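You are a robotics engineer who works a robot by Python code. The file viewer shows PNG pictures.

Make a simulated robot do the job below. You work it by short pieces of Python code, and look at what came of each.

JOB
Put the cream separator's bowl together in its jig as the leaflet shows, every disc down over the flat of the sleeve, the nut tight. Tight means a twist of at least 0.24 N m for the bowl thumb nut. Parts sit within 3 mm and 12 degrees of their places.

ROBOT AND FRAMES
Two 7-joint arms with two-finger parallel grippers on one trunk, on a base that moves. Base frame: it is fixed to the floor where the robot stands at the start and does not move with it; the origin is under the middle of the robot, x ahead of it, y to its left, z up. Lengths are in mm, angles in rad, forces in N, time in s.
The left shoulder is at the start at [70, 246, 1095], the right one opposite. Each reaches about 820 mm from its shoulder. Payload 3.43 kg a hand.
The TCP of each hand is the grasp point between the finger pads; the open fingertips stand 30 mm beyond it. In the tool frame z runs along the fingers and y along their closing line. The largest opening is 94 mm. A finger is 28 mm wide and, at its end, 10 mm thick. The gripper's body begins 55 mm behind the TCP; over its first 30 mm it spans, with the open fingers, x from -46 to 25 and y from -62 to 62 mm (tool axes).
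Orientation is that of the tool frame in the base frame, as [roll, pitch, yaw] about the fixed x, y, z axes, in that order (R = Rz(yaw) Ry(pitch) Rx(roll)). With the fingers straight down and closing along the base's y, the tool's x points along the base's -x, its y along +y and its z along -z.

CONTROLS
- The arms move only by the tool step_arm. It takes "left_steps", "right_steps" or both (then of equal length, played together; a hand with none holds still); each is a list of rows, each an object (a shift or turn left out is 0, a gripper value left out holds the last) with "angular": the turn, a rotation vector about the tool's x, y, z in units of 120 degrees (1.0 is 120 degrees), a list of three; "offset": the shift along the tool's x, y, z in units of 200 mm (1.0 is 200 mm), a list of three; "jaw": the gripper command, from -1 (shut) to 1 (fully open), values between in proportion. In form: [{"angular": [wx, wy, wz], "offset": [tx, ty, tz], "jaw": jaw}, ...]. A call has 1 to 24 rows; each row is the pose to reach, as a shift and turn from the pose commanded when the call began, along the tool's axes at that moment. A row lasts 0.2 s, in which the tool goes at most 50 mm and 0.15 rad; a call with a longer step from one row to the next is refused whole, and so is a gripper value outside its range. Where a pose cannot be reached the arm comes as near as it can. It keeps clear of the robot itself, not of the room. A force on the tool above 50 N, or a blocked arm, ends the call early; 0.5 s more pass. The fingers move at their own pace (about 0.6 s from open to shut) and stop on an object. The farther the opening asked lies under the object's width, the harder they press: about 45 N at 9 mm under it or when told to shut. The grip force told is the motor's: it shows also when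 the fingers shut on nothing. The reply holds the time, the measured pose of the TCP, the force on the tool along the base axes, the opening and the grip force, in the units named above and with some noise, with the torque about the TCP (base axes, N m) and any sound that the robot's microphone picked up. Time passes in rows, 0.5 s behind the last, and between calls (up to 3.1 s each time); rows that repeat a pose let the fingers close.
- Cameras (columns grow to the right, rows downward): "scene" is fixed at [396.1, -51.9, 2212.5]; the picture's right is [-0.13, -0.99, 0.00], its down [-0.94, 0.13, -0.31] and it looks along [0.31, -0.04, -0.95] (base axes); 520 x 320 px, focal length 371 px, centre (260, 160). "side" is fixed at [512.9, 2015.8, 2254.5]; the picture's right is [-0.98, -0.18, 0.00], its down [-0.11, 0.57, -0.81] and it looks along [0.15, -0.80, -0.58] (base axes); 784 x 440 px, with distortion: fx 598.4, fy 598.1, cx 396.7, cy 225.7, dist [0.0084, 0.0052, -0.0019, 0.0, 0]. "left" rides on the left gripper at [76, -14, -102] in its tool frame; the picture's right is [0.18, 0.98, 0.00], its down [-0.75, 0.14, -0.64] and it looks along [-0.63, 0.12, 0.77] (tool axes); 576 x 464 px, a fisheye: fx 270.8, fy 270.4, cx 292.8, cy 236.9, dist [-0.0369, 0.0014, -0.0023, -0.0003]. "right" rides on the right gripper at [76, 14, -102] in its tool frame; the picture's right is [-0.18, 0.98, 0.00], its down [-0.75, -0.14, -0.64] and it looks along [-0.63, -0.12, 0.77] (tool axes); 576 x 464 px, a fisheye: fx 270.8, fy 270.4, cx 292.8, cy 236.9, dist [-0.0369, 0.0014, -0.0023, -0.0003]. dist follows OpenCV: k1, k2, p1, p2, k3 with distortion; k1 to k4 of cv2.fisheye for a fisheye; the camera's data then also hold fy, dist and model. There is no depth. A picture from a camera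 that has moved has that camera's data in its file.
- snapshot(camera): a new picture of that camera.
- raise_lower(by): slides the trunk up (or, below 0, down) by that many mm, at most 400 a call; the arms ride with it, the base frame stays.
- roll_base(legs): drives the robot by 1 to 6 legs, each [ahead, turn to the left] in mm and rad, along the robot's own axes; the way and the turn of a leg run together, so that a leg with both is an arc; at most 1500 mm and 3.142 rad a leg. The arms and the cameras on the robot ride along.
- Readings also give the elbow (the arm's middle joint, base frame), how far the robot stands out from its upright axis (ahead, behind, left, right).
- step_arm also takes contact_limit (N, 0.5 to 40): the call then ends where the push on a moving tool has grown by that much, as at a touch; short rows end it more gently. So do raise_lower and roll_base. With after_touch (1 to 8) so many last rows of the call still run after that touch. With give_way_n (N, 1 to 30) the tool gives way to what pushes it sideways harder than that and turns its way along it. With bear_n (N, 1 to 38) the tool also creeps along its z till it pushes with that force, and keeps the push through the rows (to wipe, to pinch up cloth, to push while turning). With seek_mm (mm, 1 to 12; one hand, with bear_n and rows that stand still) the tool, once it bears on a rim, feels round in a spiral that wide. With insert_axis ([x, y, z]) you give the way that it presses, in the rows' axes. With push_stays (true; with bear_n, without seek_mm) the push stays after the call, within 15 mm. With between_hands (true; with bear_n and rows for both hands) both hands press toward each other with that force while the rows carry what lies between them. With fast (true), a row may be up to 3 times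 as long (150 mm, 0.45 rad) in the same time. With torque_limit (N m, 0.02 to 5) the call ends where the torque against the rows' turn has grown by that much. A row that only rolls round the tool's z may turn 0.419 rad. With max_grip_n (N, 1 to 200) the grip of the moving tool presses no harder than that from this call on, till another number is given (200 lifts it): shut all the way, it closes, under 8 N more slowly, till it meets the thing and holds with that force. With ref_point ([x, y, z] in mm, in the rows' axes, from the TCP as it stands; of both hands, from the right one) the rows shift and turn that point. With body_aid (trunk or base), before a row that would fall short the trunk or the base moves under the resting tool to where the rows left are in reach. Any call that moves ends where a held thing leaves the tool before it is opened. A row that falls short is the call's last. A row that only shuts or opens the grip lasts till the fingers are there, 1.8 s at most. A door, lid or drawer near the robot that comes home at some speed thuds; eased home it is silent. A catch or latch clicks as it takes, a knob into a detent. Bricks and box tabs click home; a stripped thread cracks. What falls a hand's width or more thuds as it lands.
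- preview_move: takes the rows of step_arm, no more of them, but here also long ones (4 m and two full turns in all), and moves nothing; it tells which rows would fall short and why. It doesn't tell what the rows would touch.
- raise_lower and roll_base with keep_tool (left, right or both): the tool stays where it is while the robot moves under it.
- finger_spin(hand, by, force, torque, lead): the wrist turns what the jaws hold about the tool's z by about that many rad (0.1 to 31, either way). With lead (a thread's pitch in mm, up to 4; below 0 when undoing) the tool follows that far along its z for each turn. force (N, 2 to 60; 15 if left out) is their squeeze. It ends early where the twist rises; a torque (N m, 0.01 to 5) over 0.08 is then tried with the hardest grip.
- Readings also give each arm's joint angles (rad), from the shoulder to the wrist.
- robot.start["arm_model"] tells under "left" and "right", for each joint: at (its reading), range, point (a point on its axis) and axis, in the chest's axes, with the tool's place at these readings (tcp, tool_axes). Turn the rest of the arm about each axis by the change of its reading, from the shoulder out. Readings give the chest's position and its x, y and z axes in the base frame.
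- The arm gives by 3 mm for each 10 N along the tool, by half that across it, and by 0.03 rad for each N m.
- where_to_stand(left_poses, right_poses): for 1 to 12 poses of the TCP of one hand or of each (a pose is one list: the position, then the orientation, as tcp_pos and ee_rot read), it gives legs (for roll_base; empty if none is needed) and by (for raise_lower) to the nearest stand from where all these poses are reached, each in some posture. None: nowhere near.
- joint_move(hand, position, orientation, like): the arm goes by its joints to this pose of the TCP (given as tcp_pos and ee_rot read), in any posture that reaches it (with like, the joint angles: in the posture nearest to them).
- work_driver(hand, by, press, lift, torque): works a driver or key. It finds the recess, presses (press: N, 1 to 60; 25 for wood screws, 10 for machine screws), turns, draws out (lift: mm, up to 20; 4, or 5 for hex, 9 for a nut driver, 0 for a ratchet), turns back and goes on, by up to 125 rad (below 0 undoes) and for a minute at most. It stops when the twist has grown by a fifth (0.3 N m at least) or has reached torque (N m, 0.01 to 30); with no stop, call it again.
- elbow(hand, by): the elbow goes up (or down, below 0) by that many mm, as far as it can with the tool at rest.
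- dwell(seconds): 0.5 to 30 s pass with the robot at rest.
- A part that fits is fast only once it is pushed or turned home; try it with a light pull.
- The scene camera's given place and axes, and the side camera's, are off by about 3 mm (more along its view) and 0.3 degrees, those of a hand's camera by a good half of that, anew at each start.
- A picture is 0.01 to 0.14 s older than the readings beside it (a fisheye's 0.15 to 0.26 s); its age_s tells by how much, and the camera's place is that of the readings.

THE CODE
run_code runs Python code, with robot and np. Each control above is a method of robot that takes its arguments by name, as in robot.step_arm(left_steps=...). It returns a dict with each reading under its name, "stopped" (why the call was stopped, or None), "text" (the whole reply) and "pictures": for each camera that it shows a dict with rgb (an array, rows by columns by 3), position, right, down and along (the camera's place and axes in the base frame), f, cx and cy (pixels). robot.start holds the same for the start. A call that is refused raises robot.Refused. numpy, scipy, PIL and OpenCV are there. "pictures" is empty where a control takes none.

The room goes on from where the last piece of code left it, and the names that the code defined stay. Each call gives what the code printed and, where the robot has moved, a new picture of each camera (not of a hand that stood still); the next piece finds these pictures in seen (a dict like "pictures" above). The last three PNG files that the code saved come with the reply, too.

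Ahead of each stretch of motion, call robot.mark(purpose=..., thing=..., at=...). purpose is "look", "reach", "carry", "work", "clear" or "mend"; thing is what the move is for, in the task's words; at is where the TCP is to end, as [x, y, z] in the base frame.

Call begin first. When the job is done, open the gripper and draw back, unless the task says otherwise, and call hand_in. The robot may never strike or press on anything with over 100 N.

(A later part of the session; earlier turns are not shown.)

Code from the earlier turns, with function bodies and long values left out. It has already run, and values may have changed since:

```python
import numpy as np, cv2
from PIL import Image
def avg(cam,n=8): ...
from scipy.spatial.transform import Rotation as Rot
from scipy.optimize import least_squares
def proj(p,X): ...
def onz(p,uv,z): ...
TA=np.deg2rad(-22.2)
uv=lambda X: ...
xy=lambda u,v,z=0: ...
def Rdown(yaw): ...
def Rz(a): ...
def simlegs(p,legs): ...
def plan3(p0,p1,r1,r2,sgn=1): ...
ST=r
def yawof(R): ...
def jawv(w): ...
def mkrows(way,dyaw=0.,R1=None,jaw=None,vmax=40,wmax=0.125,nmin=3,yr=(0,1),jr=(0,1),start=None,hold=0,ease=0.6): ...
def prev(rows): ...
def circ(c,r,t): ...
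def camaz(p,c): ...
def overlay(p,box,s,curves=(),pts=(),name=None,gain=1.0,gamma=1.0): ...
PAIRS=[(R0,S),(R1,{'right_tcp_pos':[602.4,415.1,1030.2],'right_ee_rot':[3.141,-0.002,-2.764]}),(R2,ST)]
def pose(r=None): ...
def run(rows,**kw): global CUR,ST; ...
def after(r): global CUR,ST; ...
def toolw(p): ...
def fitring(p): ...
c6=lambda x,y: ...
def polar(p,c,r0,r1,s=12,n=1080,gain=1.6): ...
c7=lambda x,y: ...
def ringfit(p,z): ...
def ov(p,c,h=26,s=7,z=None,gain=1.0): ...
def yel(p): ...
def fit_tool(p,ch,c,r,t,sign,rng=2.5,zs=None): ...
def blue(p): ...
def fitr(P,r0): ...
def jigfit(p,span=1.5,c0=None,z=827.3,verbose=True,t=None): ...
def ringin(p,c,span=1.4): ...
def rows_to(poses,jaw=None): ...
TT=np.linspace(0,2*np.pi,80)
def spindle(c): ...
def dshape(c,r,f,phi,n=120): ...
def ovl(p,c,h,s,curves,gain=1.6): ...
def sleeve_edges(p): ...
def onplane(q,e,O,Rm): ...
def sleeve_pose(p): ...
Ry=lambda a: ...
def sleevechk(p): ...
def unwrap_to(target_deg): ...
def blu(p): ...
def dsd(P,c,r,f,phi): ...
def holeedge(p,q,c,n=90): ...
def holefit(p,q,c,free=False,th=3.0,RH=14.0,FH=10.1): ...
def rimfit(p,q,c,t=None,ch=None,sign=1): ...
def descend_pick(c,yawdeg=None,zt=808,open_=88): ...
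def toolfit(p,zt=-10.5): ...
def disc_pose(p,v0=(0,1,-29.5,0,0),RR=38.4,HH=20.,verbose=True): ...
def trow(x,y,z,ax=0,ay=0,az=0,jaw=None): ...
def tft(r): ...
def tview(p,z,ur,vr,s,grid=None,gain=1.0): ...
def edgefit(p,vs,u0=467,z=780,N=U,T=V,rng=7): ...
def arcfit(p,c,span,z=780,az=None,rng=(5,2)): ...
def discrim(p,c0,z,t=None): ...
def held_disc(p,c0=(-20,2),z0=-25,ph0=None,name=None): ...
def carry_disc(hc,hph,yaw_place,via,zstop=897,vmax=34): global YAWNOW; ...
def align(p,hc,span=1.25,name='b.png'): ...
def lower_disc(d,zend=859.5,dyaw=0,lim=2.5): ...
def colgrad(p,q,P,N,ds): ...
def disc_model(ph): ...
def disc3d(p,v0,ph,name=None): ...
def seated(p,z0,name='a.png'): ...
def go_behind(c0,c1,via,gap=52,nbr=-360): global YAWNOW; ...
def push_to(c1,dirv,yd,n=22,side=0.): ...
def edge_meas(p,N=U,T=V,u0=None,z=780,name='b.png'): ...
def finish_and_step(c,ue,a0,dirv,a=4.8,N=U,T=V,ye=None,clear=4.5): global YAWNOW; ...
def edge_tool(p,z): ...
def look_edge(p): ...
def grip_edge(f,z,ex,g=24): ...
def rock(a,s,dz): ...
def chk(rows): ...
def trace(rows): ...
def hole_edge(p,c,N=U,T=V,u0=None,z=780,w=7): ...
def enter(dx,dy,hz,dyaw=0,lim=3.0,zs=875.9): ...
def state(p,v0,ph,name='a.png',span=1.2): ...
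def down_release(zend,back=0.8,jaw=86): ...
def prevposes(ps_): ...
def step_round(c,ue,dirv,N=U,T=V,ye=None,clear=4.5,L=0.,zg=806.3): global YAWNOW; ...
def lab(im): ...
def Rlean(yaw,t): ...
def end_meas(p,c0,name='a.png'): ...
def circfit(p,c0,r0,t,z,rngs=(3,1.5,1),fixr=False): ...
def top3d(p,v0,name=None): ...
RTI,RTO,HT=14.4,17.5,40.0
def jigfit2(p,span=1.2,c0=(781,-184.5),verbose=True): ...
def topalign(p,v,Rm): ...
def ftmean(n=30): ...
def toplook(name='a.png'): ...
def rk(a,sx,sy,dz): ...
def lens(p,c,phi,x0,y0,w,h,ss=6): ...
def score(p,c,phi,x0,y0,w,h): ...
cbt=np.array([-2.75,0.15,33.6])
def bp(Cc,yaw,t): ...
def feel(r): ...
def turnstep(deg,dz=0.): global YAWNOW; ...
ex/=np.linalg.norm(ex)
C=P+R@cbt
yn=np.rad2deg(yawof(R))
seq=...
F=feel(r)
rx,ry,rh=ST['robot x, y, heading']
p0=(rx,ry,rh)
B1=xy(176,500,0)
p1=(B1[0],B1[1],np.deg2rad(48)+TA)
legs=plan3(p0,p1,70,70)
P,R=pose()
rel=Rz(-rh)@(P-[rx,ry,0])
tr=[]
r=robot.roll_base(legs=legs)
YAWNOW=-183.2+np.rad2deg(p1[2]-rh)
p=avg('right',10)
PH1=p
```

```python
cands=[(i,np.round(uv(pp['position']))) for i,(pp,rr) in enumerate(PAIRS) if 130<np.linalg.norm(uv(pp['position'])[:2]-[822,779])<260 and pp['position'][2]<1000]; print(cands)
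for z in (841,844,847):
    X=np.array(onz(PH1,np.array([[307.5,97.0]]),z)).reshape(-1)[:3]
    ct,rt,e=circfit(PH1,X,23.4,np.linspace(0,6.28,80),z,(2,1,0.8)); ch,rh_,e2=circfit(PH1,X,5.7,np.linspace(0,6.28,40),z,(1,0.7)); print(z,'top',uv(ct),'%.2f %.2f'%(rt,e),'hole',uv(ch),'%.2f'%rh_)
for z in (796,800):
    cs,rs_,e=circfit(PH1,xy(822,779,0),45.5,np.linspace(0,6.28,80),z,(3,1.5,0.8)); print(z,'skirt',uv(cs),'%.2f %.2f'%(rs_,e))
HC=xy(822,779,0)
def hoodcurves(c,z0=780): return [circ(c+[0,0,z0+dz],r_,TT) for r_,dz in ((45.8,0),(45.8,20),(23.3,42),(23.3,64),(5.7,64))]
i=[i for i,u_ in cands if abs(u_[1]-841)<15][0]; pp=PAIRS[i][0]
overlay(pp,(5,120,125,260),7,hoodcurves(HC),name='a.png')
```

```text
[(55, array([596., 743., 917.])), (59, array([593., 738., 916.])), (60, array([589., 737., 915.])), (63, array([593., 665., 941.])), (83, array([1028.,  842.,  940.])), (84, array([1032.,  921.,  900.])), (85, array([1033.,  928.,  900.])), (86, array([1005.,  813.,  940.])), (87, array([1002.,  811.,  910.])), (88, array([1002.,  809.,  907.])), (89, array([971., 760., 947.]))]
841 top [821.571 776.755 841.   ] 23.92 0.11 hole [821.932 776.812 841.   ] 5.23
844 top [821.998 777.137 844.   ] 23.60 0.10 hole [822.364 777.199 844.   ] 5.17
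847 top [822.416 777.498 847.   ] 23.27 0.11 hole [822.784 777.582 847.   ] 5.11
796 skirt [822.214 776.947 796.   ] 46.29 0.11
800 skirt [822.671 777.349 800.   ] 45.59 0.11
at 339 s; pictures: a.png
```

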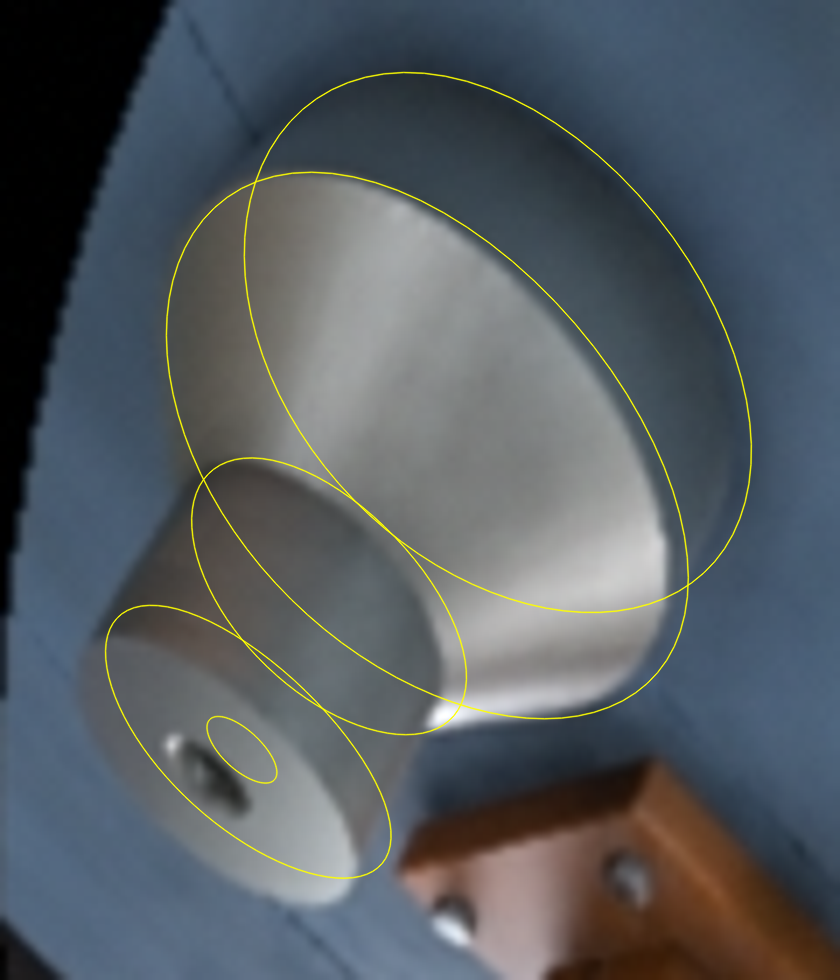

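```python
P,R=pose(); yh=-168.; G=xy(822.6,777.6,0)-R[:,1]*[1,1,0]*1.5+[0,0,855.5]
robot.mark(purpose='reach',thing='hood',at=[float(k) for k in G])
rows=mkrows([G*[1,1,0]*0.9+P*[1,1,0]*0.1+[0,0,915],G+[0,0,30],G],unwrap_to(yh),jaw=62,vmax=20)
rows+=[dict(rows[-1],jaw=jawv(30))]*2
assert chk(rows); r=run(rows,max_grip_n=35)
p=avg('right',10); q=toolw(p)
def hood3d(p,v0,name=None,zp=0.3):
    q=toolw(p); v=np.array(v0,float)
    def arc(r_,z,t): n=np.stack([np.cos(t),np.sin(t),0*t],1); return r_*n+[0,0,z],n
    parts=[arc(RHT,0,np.pi+np.linspace(-1.2,1.2,34)),arc(RHT,0,np.linspace(-0.85,0.85,26)),arc(RHS,-47,np.pi+np.linspace(-1.0,1.0,44))]
    M=np.vstack([a for a,b in parts]); N=np.vstack([b for a,b in parts])
    for rg in (3.0,1.5,0.9,0.7):
        Rm=Rot.from_rotvec([v[3],v[4],0]).as_matrix(); P=M@Rm.T+v[:3]; Nn=N@Rm.T; ds=np.arange(-rg,rg+.01,0.1)
        g=colgrad(p,q,P,Nn,ds); k=g.argmax(0); w=np.minimum(g.max(0)/np.median(g.max(0)),1.0)*((k>0)&(k<len(ds)-1))
        e=proj(q,P+ds[k][:,None]*Nn); tn=proj(q,P+np.cross(Rm[:,2],Nn)*0.3)-proj(q,P); tn/=np.linalg.norm(tn,axis=1)[:,None]; n2=np.stack([tn[:,1],-tn[:,0]],1)
        f=lambda v:np.r_[w*((proj(q,M@Rot.from_rotvec([v[3],v[4],0]).as_matrix().T+v[:3])-e)*n2).sum(1),zp*(v[2]-v0[2])]
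        s=least_squares(f,v,loss='cauchy',f_scale=0.4); v=s.x
    Rm=Rot.from_rotvec([v[3],v[4],0]).as_matrix(); print('hood top',v[:3],'tilt',v[3:]*1000,'res %.2f'%np.median(abs(s.fun)))
    if name: overlay(q,(200,90,390,280),5,[C@Rm.T+v[:3] for C in (circ([0,0,0],RHT,TT),circ([0,0,0],5.6,TT),circ([0,0,-47],RHS,TT),circ([0,0,-68],RHS,TT))],name=name)
    return v,Rm
RHT,RHS=23.1,45.5
v,Rm=hood3d(p,[0,1.3,848-pose()[0][2],0,0],'a.png'); PH2=p
```

```text
10 rows, max step 18.7 mm 0.001 rad
t 342.4 stopped None | pos [1053.9, 412.5, 854.6] rot [3.14, 0.001, 0.213] yaw -167.8 F [-0.6, -0.3, 0.4] T [0.08, 0.11, -0.03] w 45.3 g 31.3 
   q [1.682, 0.663, 1.187, 1.082, 1.325, 1.599, 0.148] elbow [813.7, 189.7, 1115.5] chest [353.8, 410.4, 1098.6]
   >> right joints allow a turn about the tool's z of: [2.967, -3.142]
   cam-pose [1055.065  411.275  855.367] yaw -167.8 tilt [ 1.747 -0.881]
hood top [ 0.482  1.091 -5.176] tilt [13.022  1.78 ] res 0.12
at 342 s; pictures: scene, right, side, a.png
```

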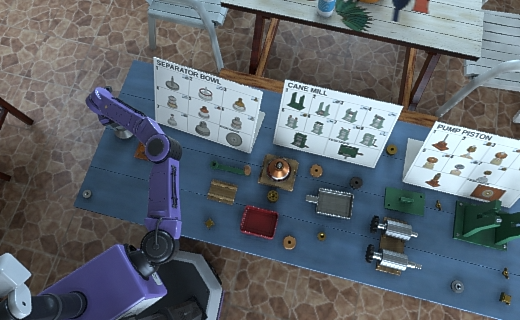

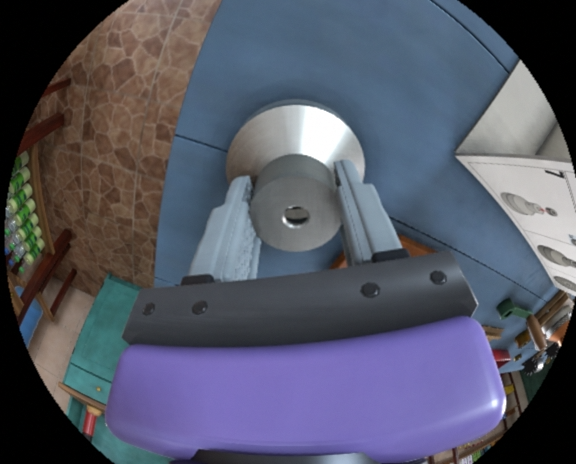

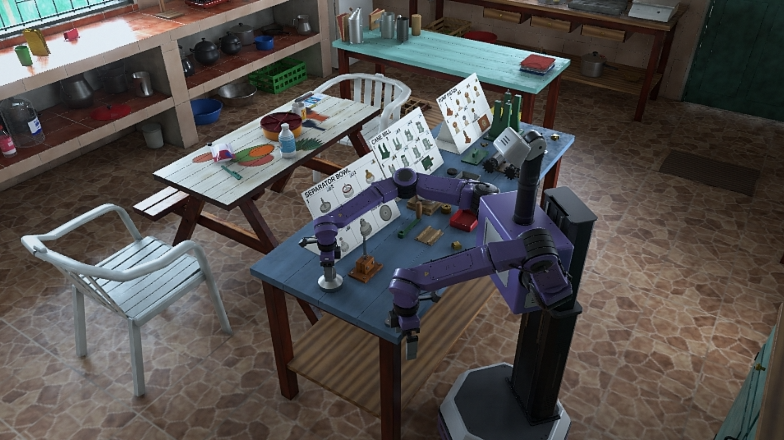

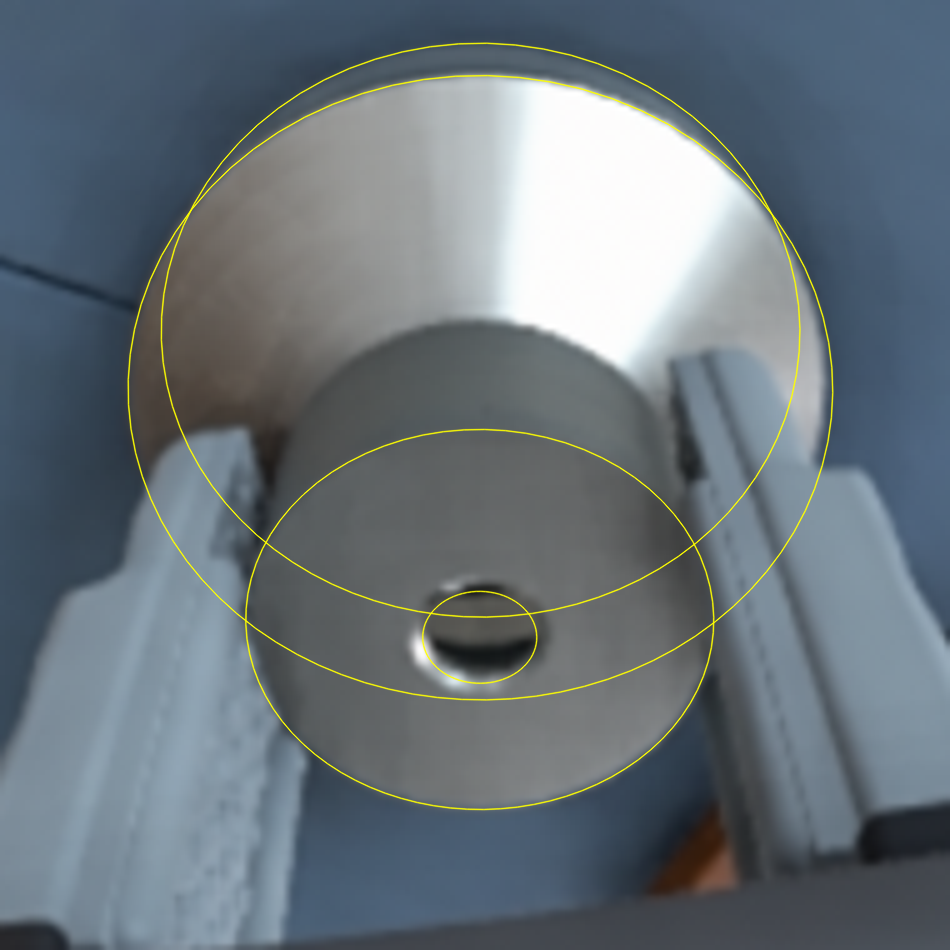

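```python
P,R=pose(); Rg=Rdown(np.deg2rad(yh)); T=np.array([783.5,-185.6,0])-Rg@np.array([-0.5,1.1,0])
robot.mark(purpose='carry',thing='hood',at=[float(T[0]),float(T[1]),899.0])
d=(T-xy(835,480,0)); dn=d/np.linalg.norm(d)
rows=mkrows([P+[0,0,35],xy(832,745,940),xy(845,650,980),xy(835,480,995),T-dn*30+[0,0,997],T+[0,0,988],T+[0,0,965],T+[0,0,938]],unwrap_to(yh),vmax=40)
ok=chk(rows); rr=prev(rows)
if ok and 'every row' in rr['text']:
    r=run(rows); p=avg('right',10); v,Rm=hood3d(p,[0.5,1.1,-5.5,0,0],'a.png')
    P,R=pose(); Rw=R@np.diag([-1,1,-1.]); jc=jigfit2(p,0.9,c0=(783.5,-185.6)); h=P+Rw@(v[:3]-3*Rm[:,2]); b=P+Rw@(v[:3]-68*Rm[:,2])
    print(h,'hole off tool',R[:2,:2].T@(h-jc)[:2],'skirt off',R[:2,:2].T@(b-jc)[:2])
```

```text
24 rows, max step 42.4 mm 0.000 rad
24 rows: every row is in reach
t 347.8 stopped None | pos [782.6, -181.3, 937.6] rot [3.14, 0.004, 0.206] yaw -168.2 F [0.6, -0.3, -2.6] T [0.03, 0.0, -0.03] w 45.3 g 31.8 
   q [1.944, 2.316, 1.597, 1.602, 0.408, 2.396, -1.408] elbow [485.1, -61.3, 1035.8] chest [354.1, 409.8, 1098.5]
   >> right joints allow a turn about the tool's z of: [4.887, -1.92]
   cam-pose [ 782.101 -183.035  938.981] yaw -168.2 tilt [ 0.293 -1.906]
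hood top [ 0.395  1.244 -5.113] tilt [5.474 0.281] res 0.14
jig2 [ 785.079 -186.773  827.3  ] res 0.10 width 3.10
[ 781.976 -184.364  930.871] hole off tool [-2.544 -2.993] skirt off [-2.532 -2.512]
at 348 s; pictures: scene, right, side, a.png
```

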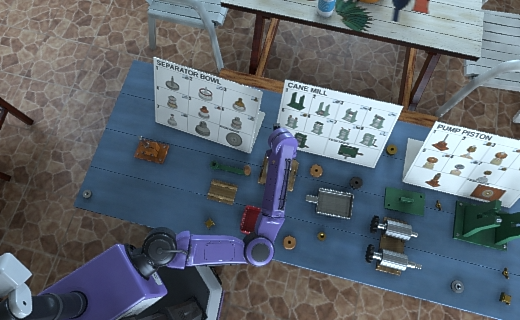

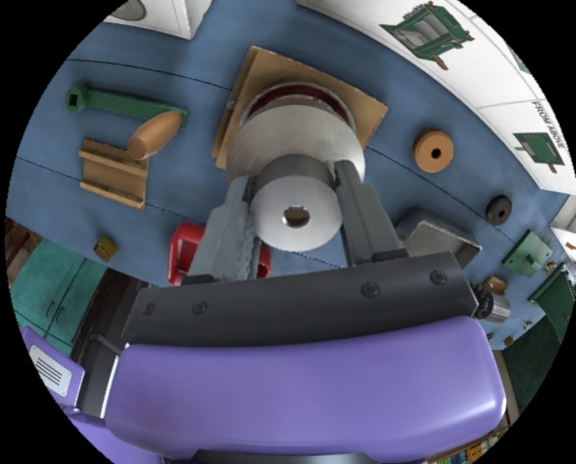

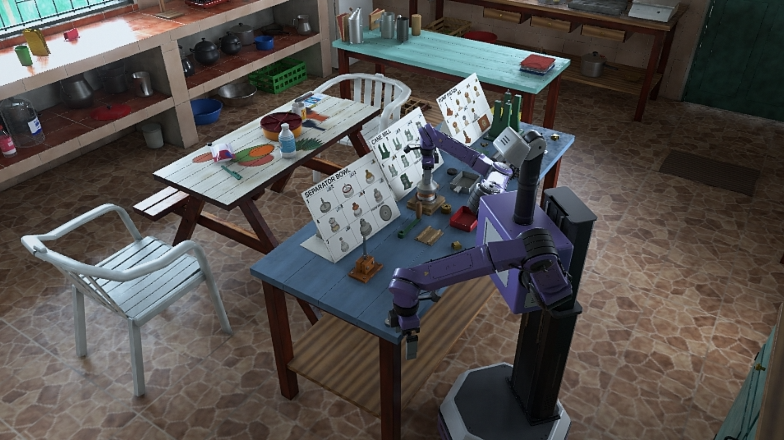

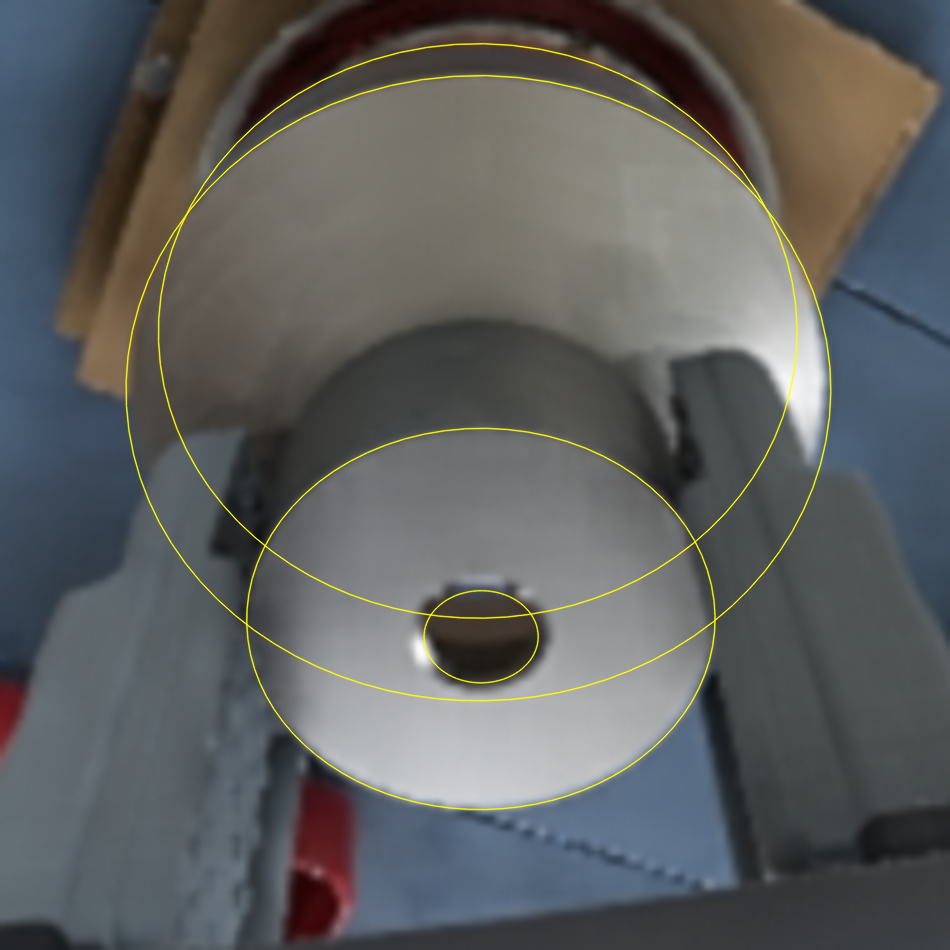

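```python
P,R=pose(); d=(R[:,0]*3.7+R[:,1]*2.6)*[1,1,0]; Rg=Rdown(np.deg2rad(yh))
r=run(rows_to([(np.r_[(P+d*g)[:2],z],Rg) for g,z in ((0.4,937),(0.85,933),(1,928),(1,923),(1,920))]))
def hoodlook(name='a.png'):
    p=avg('right',12); v,Rm=hood3d(p,[0.5,1.1,-5.5,0,0],name); q=toolw(p)
    P,R=pose(); Rw=R@np.diag([-1,1,-1.]); jc=jigfit2(p,0.75,c0=(784.5,-186.3)); h=P+Rw@(v[:3]-3*Rm[:,2]); b=P+Rw@(v[:3]-68*Rm[:,2])
    print(h,'hole off tool',R[:2,:2].T@(h-jc)[:2],'skirt off',R[:2,:2].T@(b-jc)[:2])
    Image.fromarray(np.hstack([ovl(q,v[:3],12,30,[circ(v[:3],6,TT)],1.5),ovl(q,v[:3],12,30,[],3.5)])).save('b.png'); return p,v,Rm
p,v,Rm=hoodlook()
```

```text
t 349.1 stopped None | pos [787.0, -184.3, 918.3] rot [3.14, 0.004, 0.206] yaw -168.2 F [0.5, 0.3, -3.5] T [0.02, 0.0, 0.0] w 45.3 g 31.4 
   q [1.993, 2.318, 1.536, 1.581, 0.407, 2.344, -1.388] elbow [485.1, -59.7, 1027.5] chest [354.2, 409.7, 1098.4]
   >> right joints allow a turn about the tool's z of: [4.887, -1.92]
   cam-pose [ 785.454 -185.977  919.218] yaw -168.1 tilt [-4.089  0.148]
hood top [ 0.377  1.259 -5.071] tilt [2.432 0.106] res 0.13
jig2 [ 783.061 -187.29   827.3  ] res 0.04 width 3.80
[ 785.312 -187.293  911.147] hole off tool [2.203 0.466] skirt off [1.951 0.56 ]
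at 349 s; pictures: scene, right, side, a.png, b.png
```

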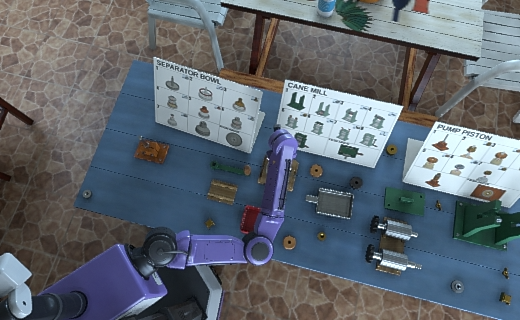

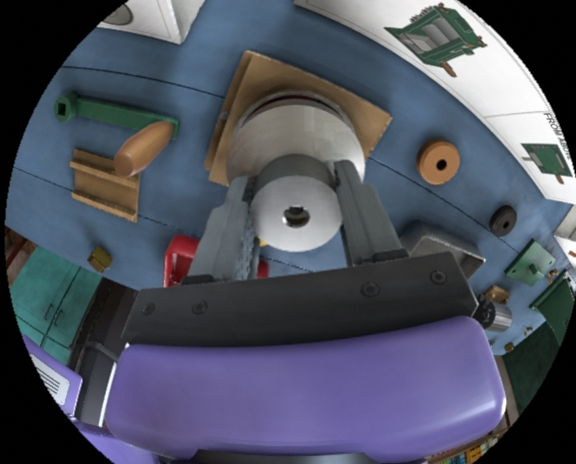

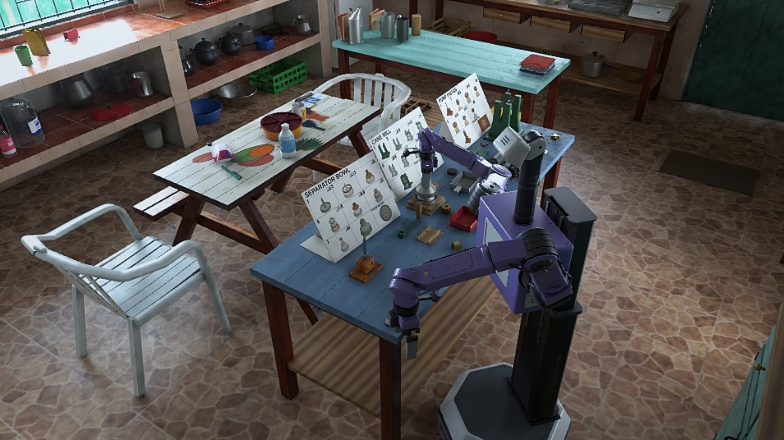

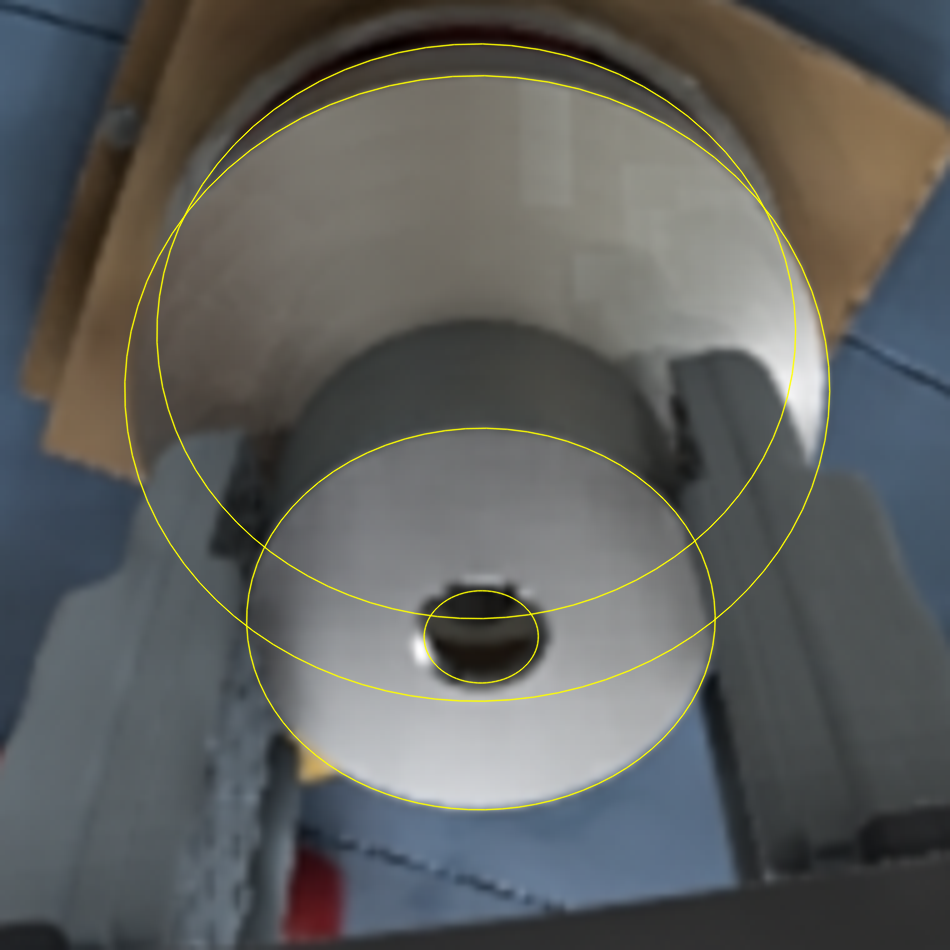

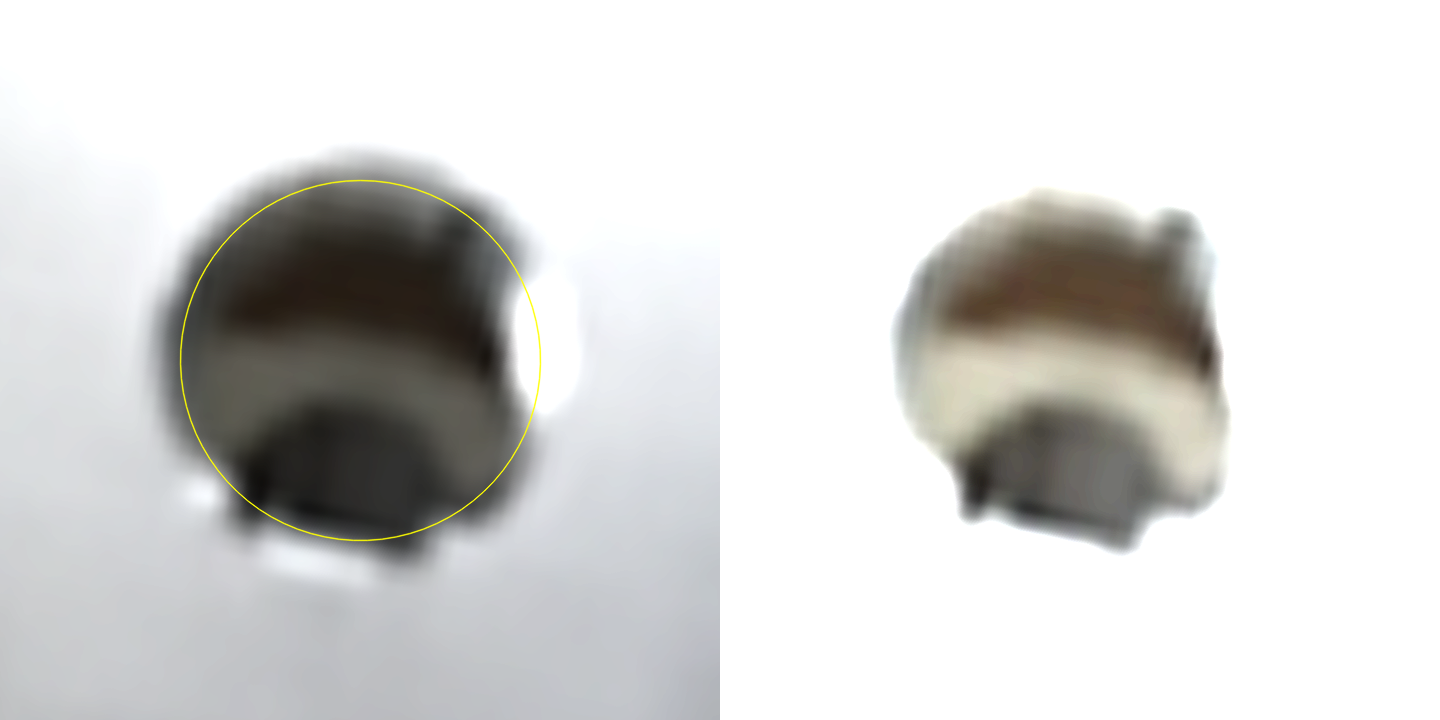

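```python
r=hoodlook()
print(pose())
```

```text
hood top [ 0.377  1.262 -5.084] tilt [ 2.197 -0.045] res 0.13
jig2 [ 783.065 -187.297  827.3  ] res 0.05 width 3.80
[ 785.313 -187.295  911.134] hole off tool [2.201 0.461] skirt off [1.939 0.539]
(array([ 785.454, -185.977,  919.218]), array([[ 0.979,  0.205, -0.004],
       [ 0.205, -0.979,  0.   ],
       [-0.004, -0.001, -1.   ]]))
at 349 s; pictures: a.png, b.png
```

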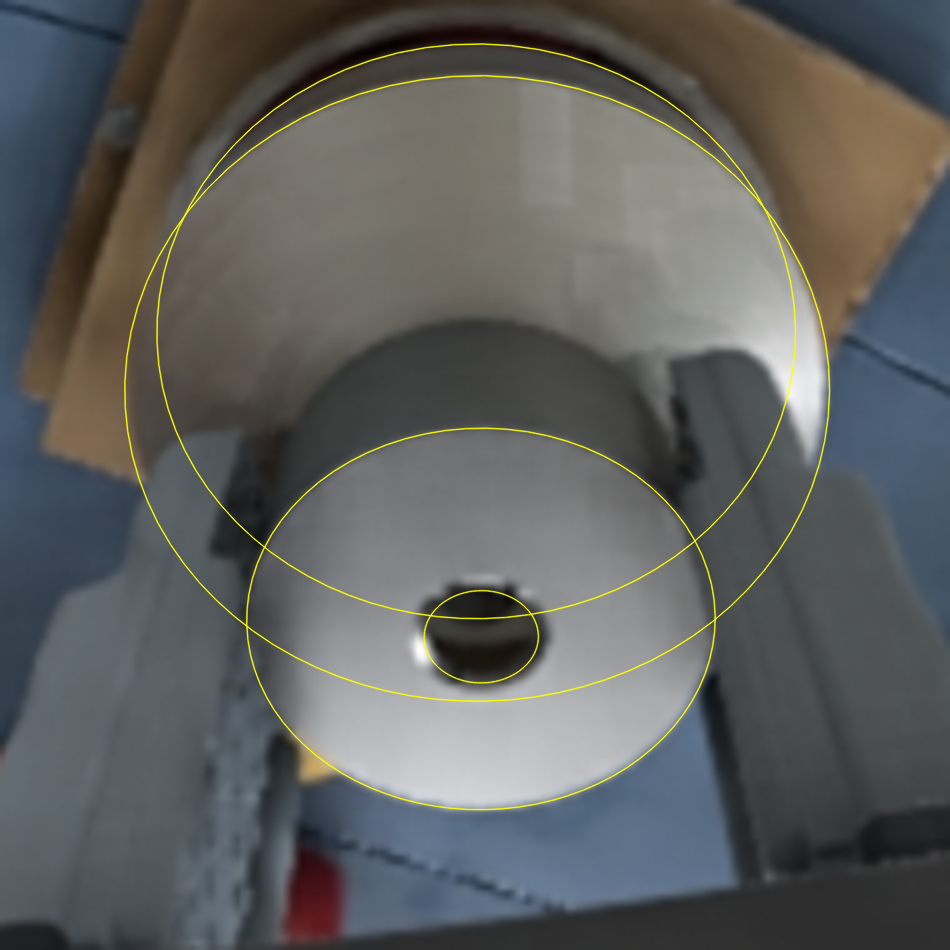

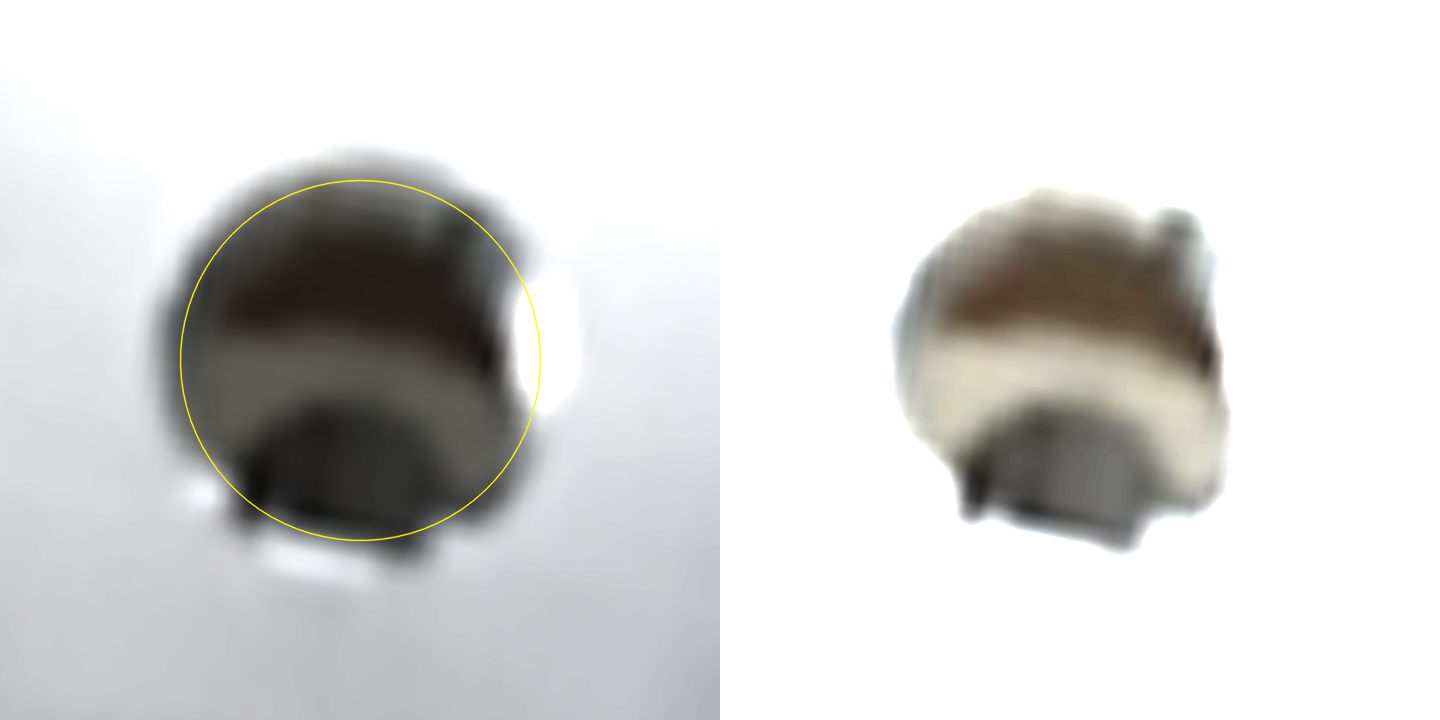

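```python
robot.mark(purpose='carry',thing='hood',at=[784.5,-186.2,898])
rows=[trow(-1.1,-0.25,2),trow(-1.1,-0.25,5),trow(-1.1,-0.25,8),trow(-1.1,-0.25,11),trow(-1.1,-0.25,14),trow(-1.1,-0.25,17),trow(-1.1,-0.25,20),trow(-1.1,-0.25,22.5),trow(-1.1,-0.25,24.5)]
r=run(rows,contact_limit=4)
print(r['text']); print(tft(r)); print(pose())
p,v,Rm=hoodlook()
```

```text
t 351.4 stopped stopped in row 9 (right hand): the force on the tool changed by as much as was asked; the commanded pose now lies on the row's line, as far along as the tool got | pos [786.2, -185.1, 901.3] rot [-3.141, 0.004, 0.208] yaw -168.1 F [0.0, 0.2, -2.4] T [0.02, 0.02, 0.0] w 45.3 g 31.4 
   q [2.032, 2.337, 1.485, 1.587, 0.407, 2.302, -1.367] elbow [483.2, -55.1, 1018.0] chest [354.2, 409.6, 1098.4]
   >> right joints allow a turn about the tool's z of: [4.887, -1.92]
   >> stopped in row 9 (right hand): the force on the tool changed by as much as was asked; the commanded pose now lies on the row's line, as far along as the tool got
   cam-pose [ 786.248 -184.515  900.147] yaw -168.0 tilt [-3.218  1.601]
time_s: 351.4
left_tcp_pos: [694.4, 878.2, 1053.6]
left_ee_rot: [3.14, 0.0, -2.682]
left_force: [-0.5, 0.3, -0.1]
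left_ft_torque: [0.02, 0.0, -0.02]
left_width: 94.3
left_grasp_force: 0.0
left_joint angles: [2.756, 0.351, 0.229, 1.655, -0.035, -1.415, 0.667]
left_elbow: [382.5, 803.7, 1341.5]
right_tcp_pos: [786.2, -185.1, 901.3]
right_ee_rot: [-3.141, 0.004, 0.208]
right_force: [0.0, 0.2, -2.4]
right_ft_torque: [0.02, 0.02, 0.0]
right_width: 45.3
right_grasp_force: 31.4
right_joint angles: [2.032, 2.337, 1.485, 1.587, 0.407, 2.302, -1.367]
right_elbow: [483.2, -55.1, 1018.0]
right joints allow a turn about the tool's z of: [4.887, -1.92]
trunk travel left (down, up): [-679.0, 161.0]
robot x, y, heading: [354.0, 414.3, 0.46]
stands out: [573.0, 272.0, 406.0, 781.0]
chest position: [354.2, 409.6, 1098.4]
chest axes: [[0.8958, 0.4444, -0.0001], [-0.4444, 0.8958, 0.0008], [0.0004, -0.0006, 1.0]]
stopped in row 9 (right hand): the force on the tool changed by as much as was asked; the commanded pose now lies on the row's line, as far along as the tool got
(array([ 0.048, -0.19 ,  2.4  ]), array([ 0.024, -0.015, -0.   ]))
(array([ 786.248, -184.515,  900.147]), array([[ 0.978,  0.208, -0.003],
       [ 0.208, -0.978,  0.002],
       [-0.003, -0.002, -1.   ]]))
hood top [ 0.394  1.251 -5.09 ] tilt [5.139 0.754] res 0.14
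jig2 [ 785.607 -186.209  827.3  ] res 0.15 width 3.30
[ 786.102 -185.823  892.055] hole off tool [ 0.565 -0.275] skirt off [ 0.431 -0.086]
at 351 s; pictures: scene, right, side, a.png, b.png
```

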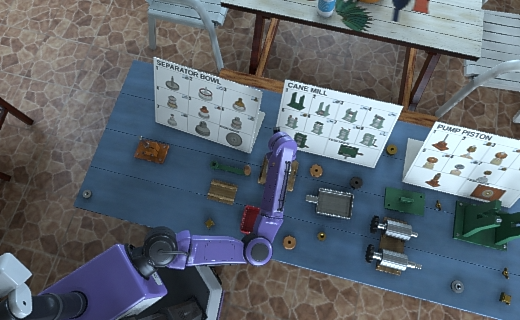

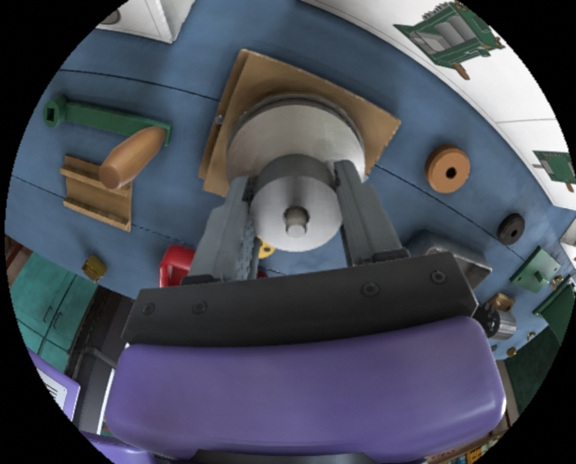

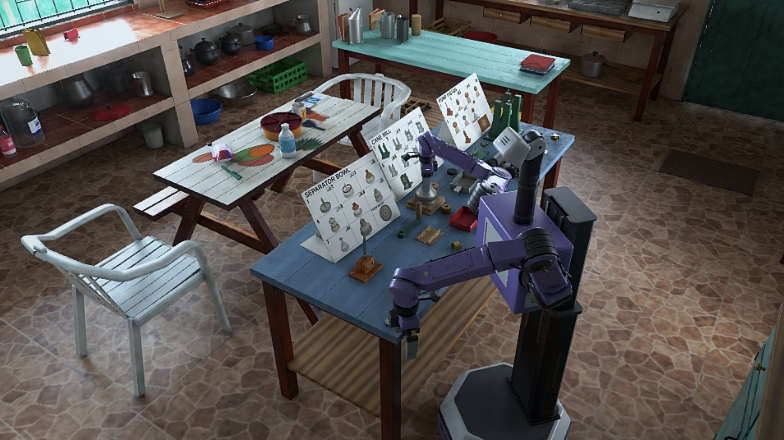

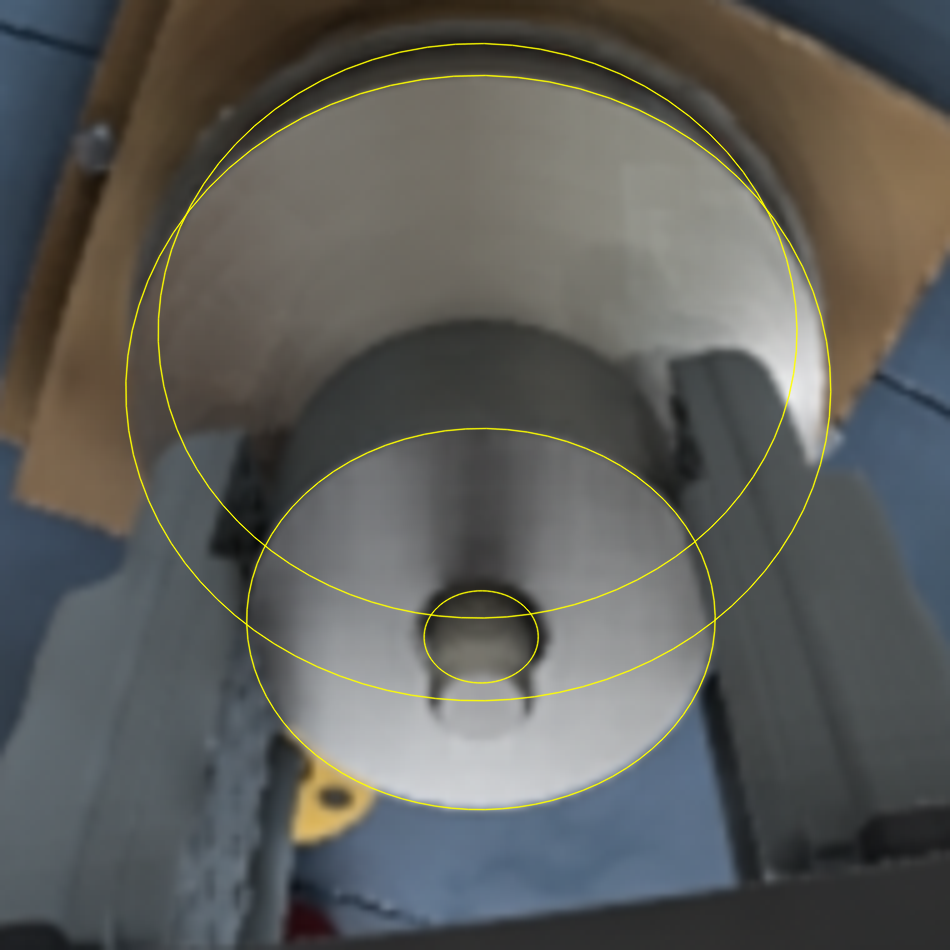

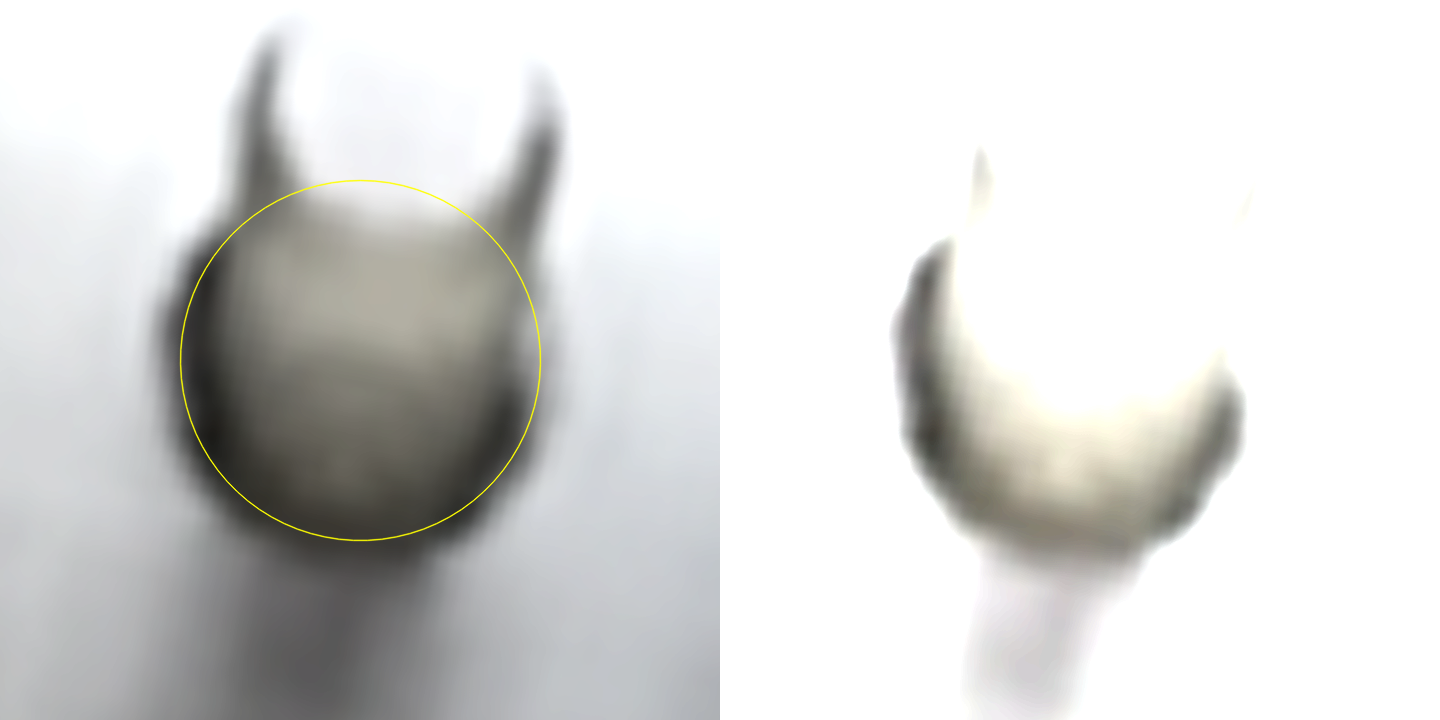

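```python
robot.mark(purpose='work',thing='hood',at=[786,-185,897])
rows=[trow(0,0,z) for z in (1.5,3,4.5,6,7.5,9,10.5)]
r=run(rows,contact_limit=12)
print(tft(r)); print(pose())
p,v,Rm=hoodlook()
```

```text
t 353.1 stopped stopped in row 6 (right hand): the force on the tool changed by as much as was asked; the commanded pose now lies on the row's line, as far along as the tool got | pos [784.9, -184.4, 899.1] rot [-3.141, 0.001, 0.205] yaw -168.3 F [1.5, 1.1, -0.1] T [0.01, -0.04, 0.01] w 45.3 g 31.3 
   q [2.032, 2.34, 1.487, 1.588, 0.41, 2.297, -1.367] elbow [483.9, -55.7, 1017.8] chest [354.1, 410.4, 1098.3]
   >> right joints allow a turn about the tool's z of: [4.887, -1.92]
   >> stopped in row 6 (right hand): the force on the tool changed by as much as was asked; the commanded pose now lies on the row's line, as far along as the tool got
   cam-pose [ 784.292 -184.853  899.909] yaw -168.1 tilt [1.165 0.394]
(array([ 1.694, -0.768,  0.102]), array([ 0.002,  0.041, -0.01 ]))
(array([ 784.292, -184.853,  899.909]), array([[ 0.979,  0.205,  0.001],
       [ 0.205, -0.979,  0.   ],
       [ 0.001, -0.   , -1.   ]]))
hood top [ 0.392  1.241 -5.084] tilt [5.949 0.706] res 0.13
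jig2 [ 784.083 -186.669  827.3  ] res 0.10 width 3.40
[ 784.178 -186.162  891.824] hole off tool [ 0.197 -0.477] skirt off [ 0.323 -0.1  ]
at 353 s; pictures: scene, side, a.png, b.png
```

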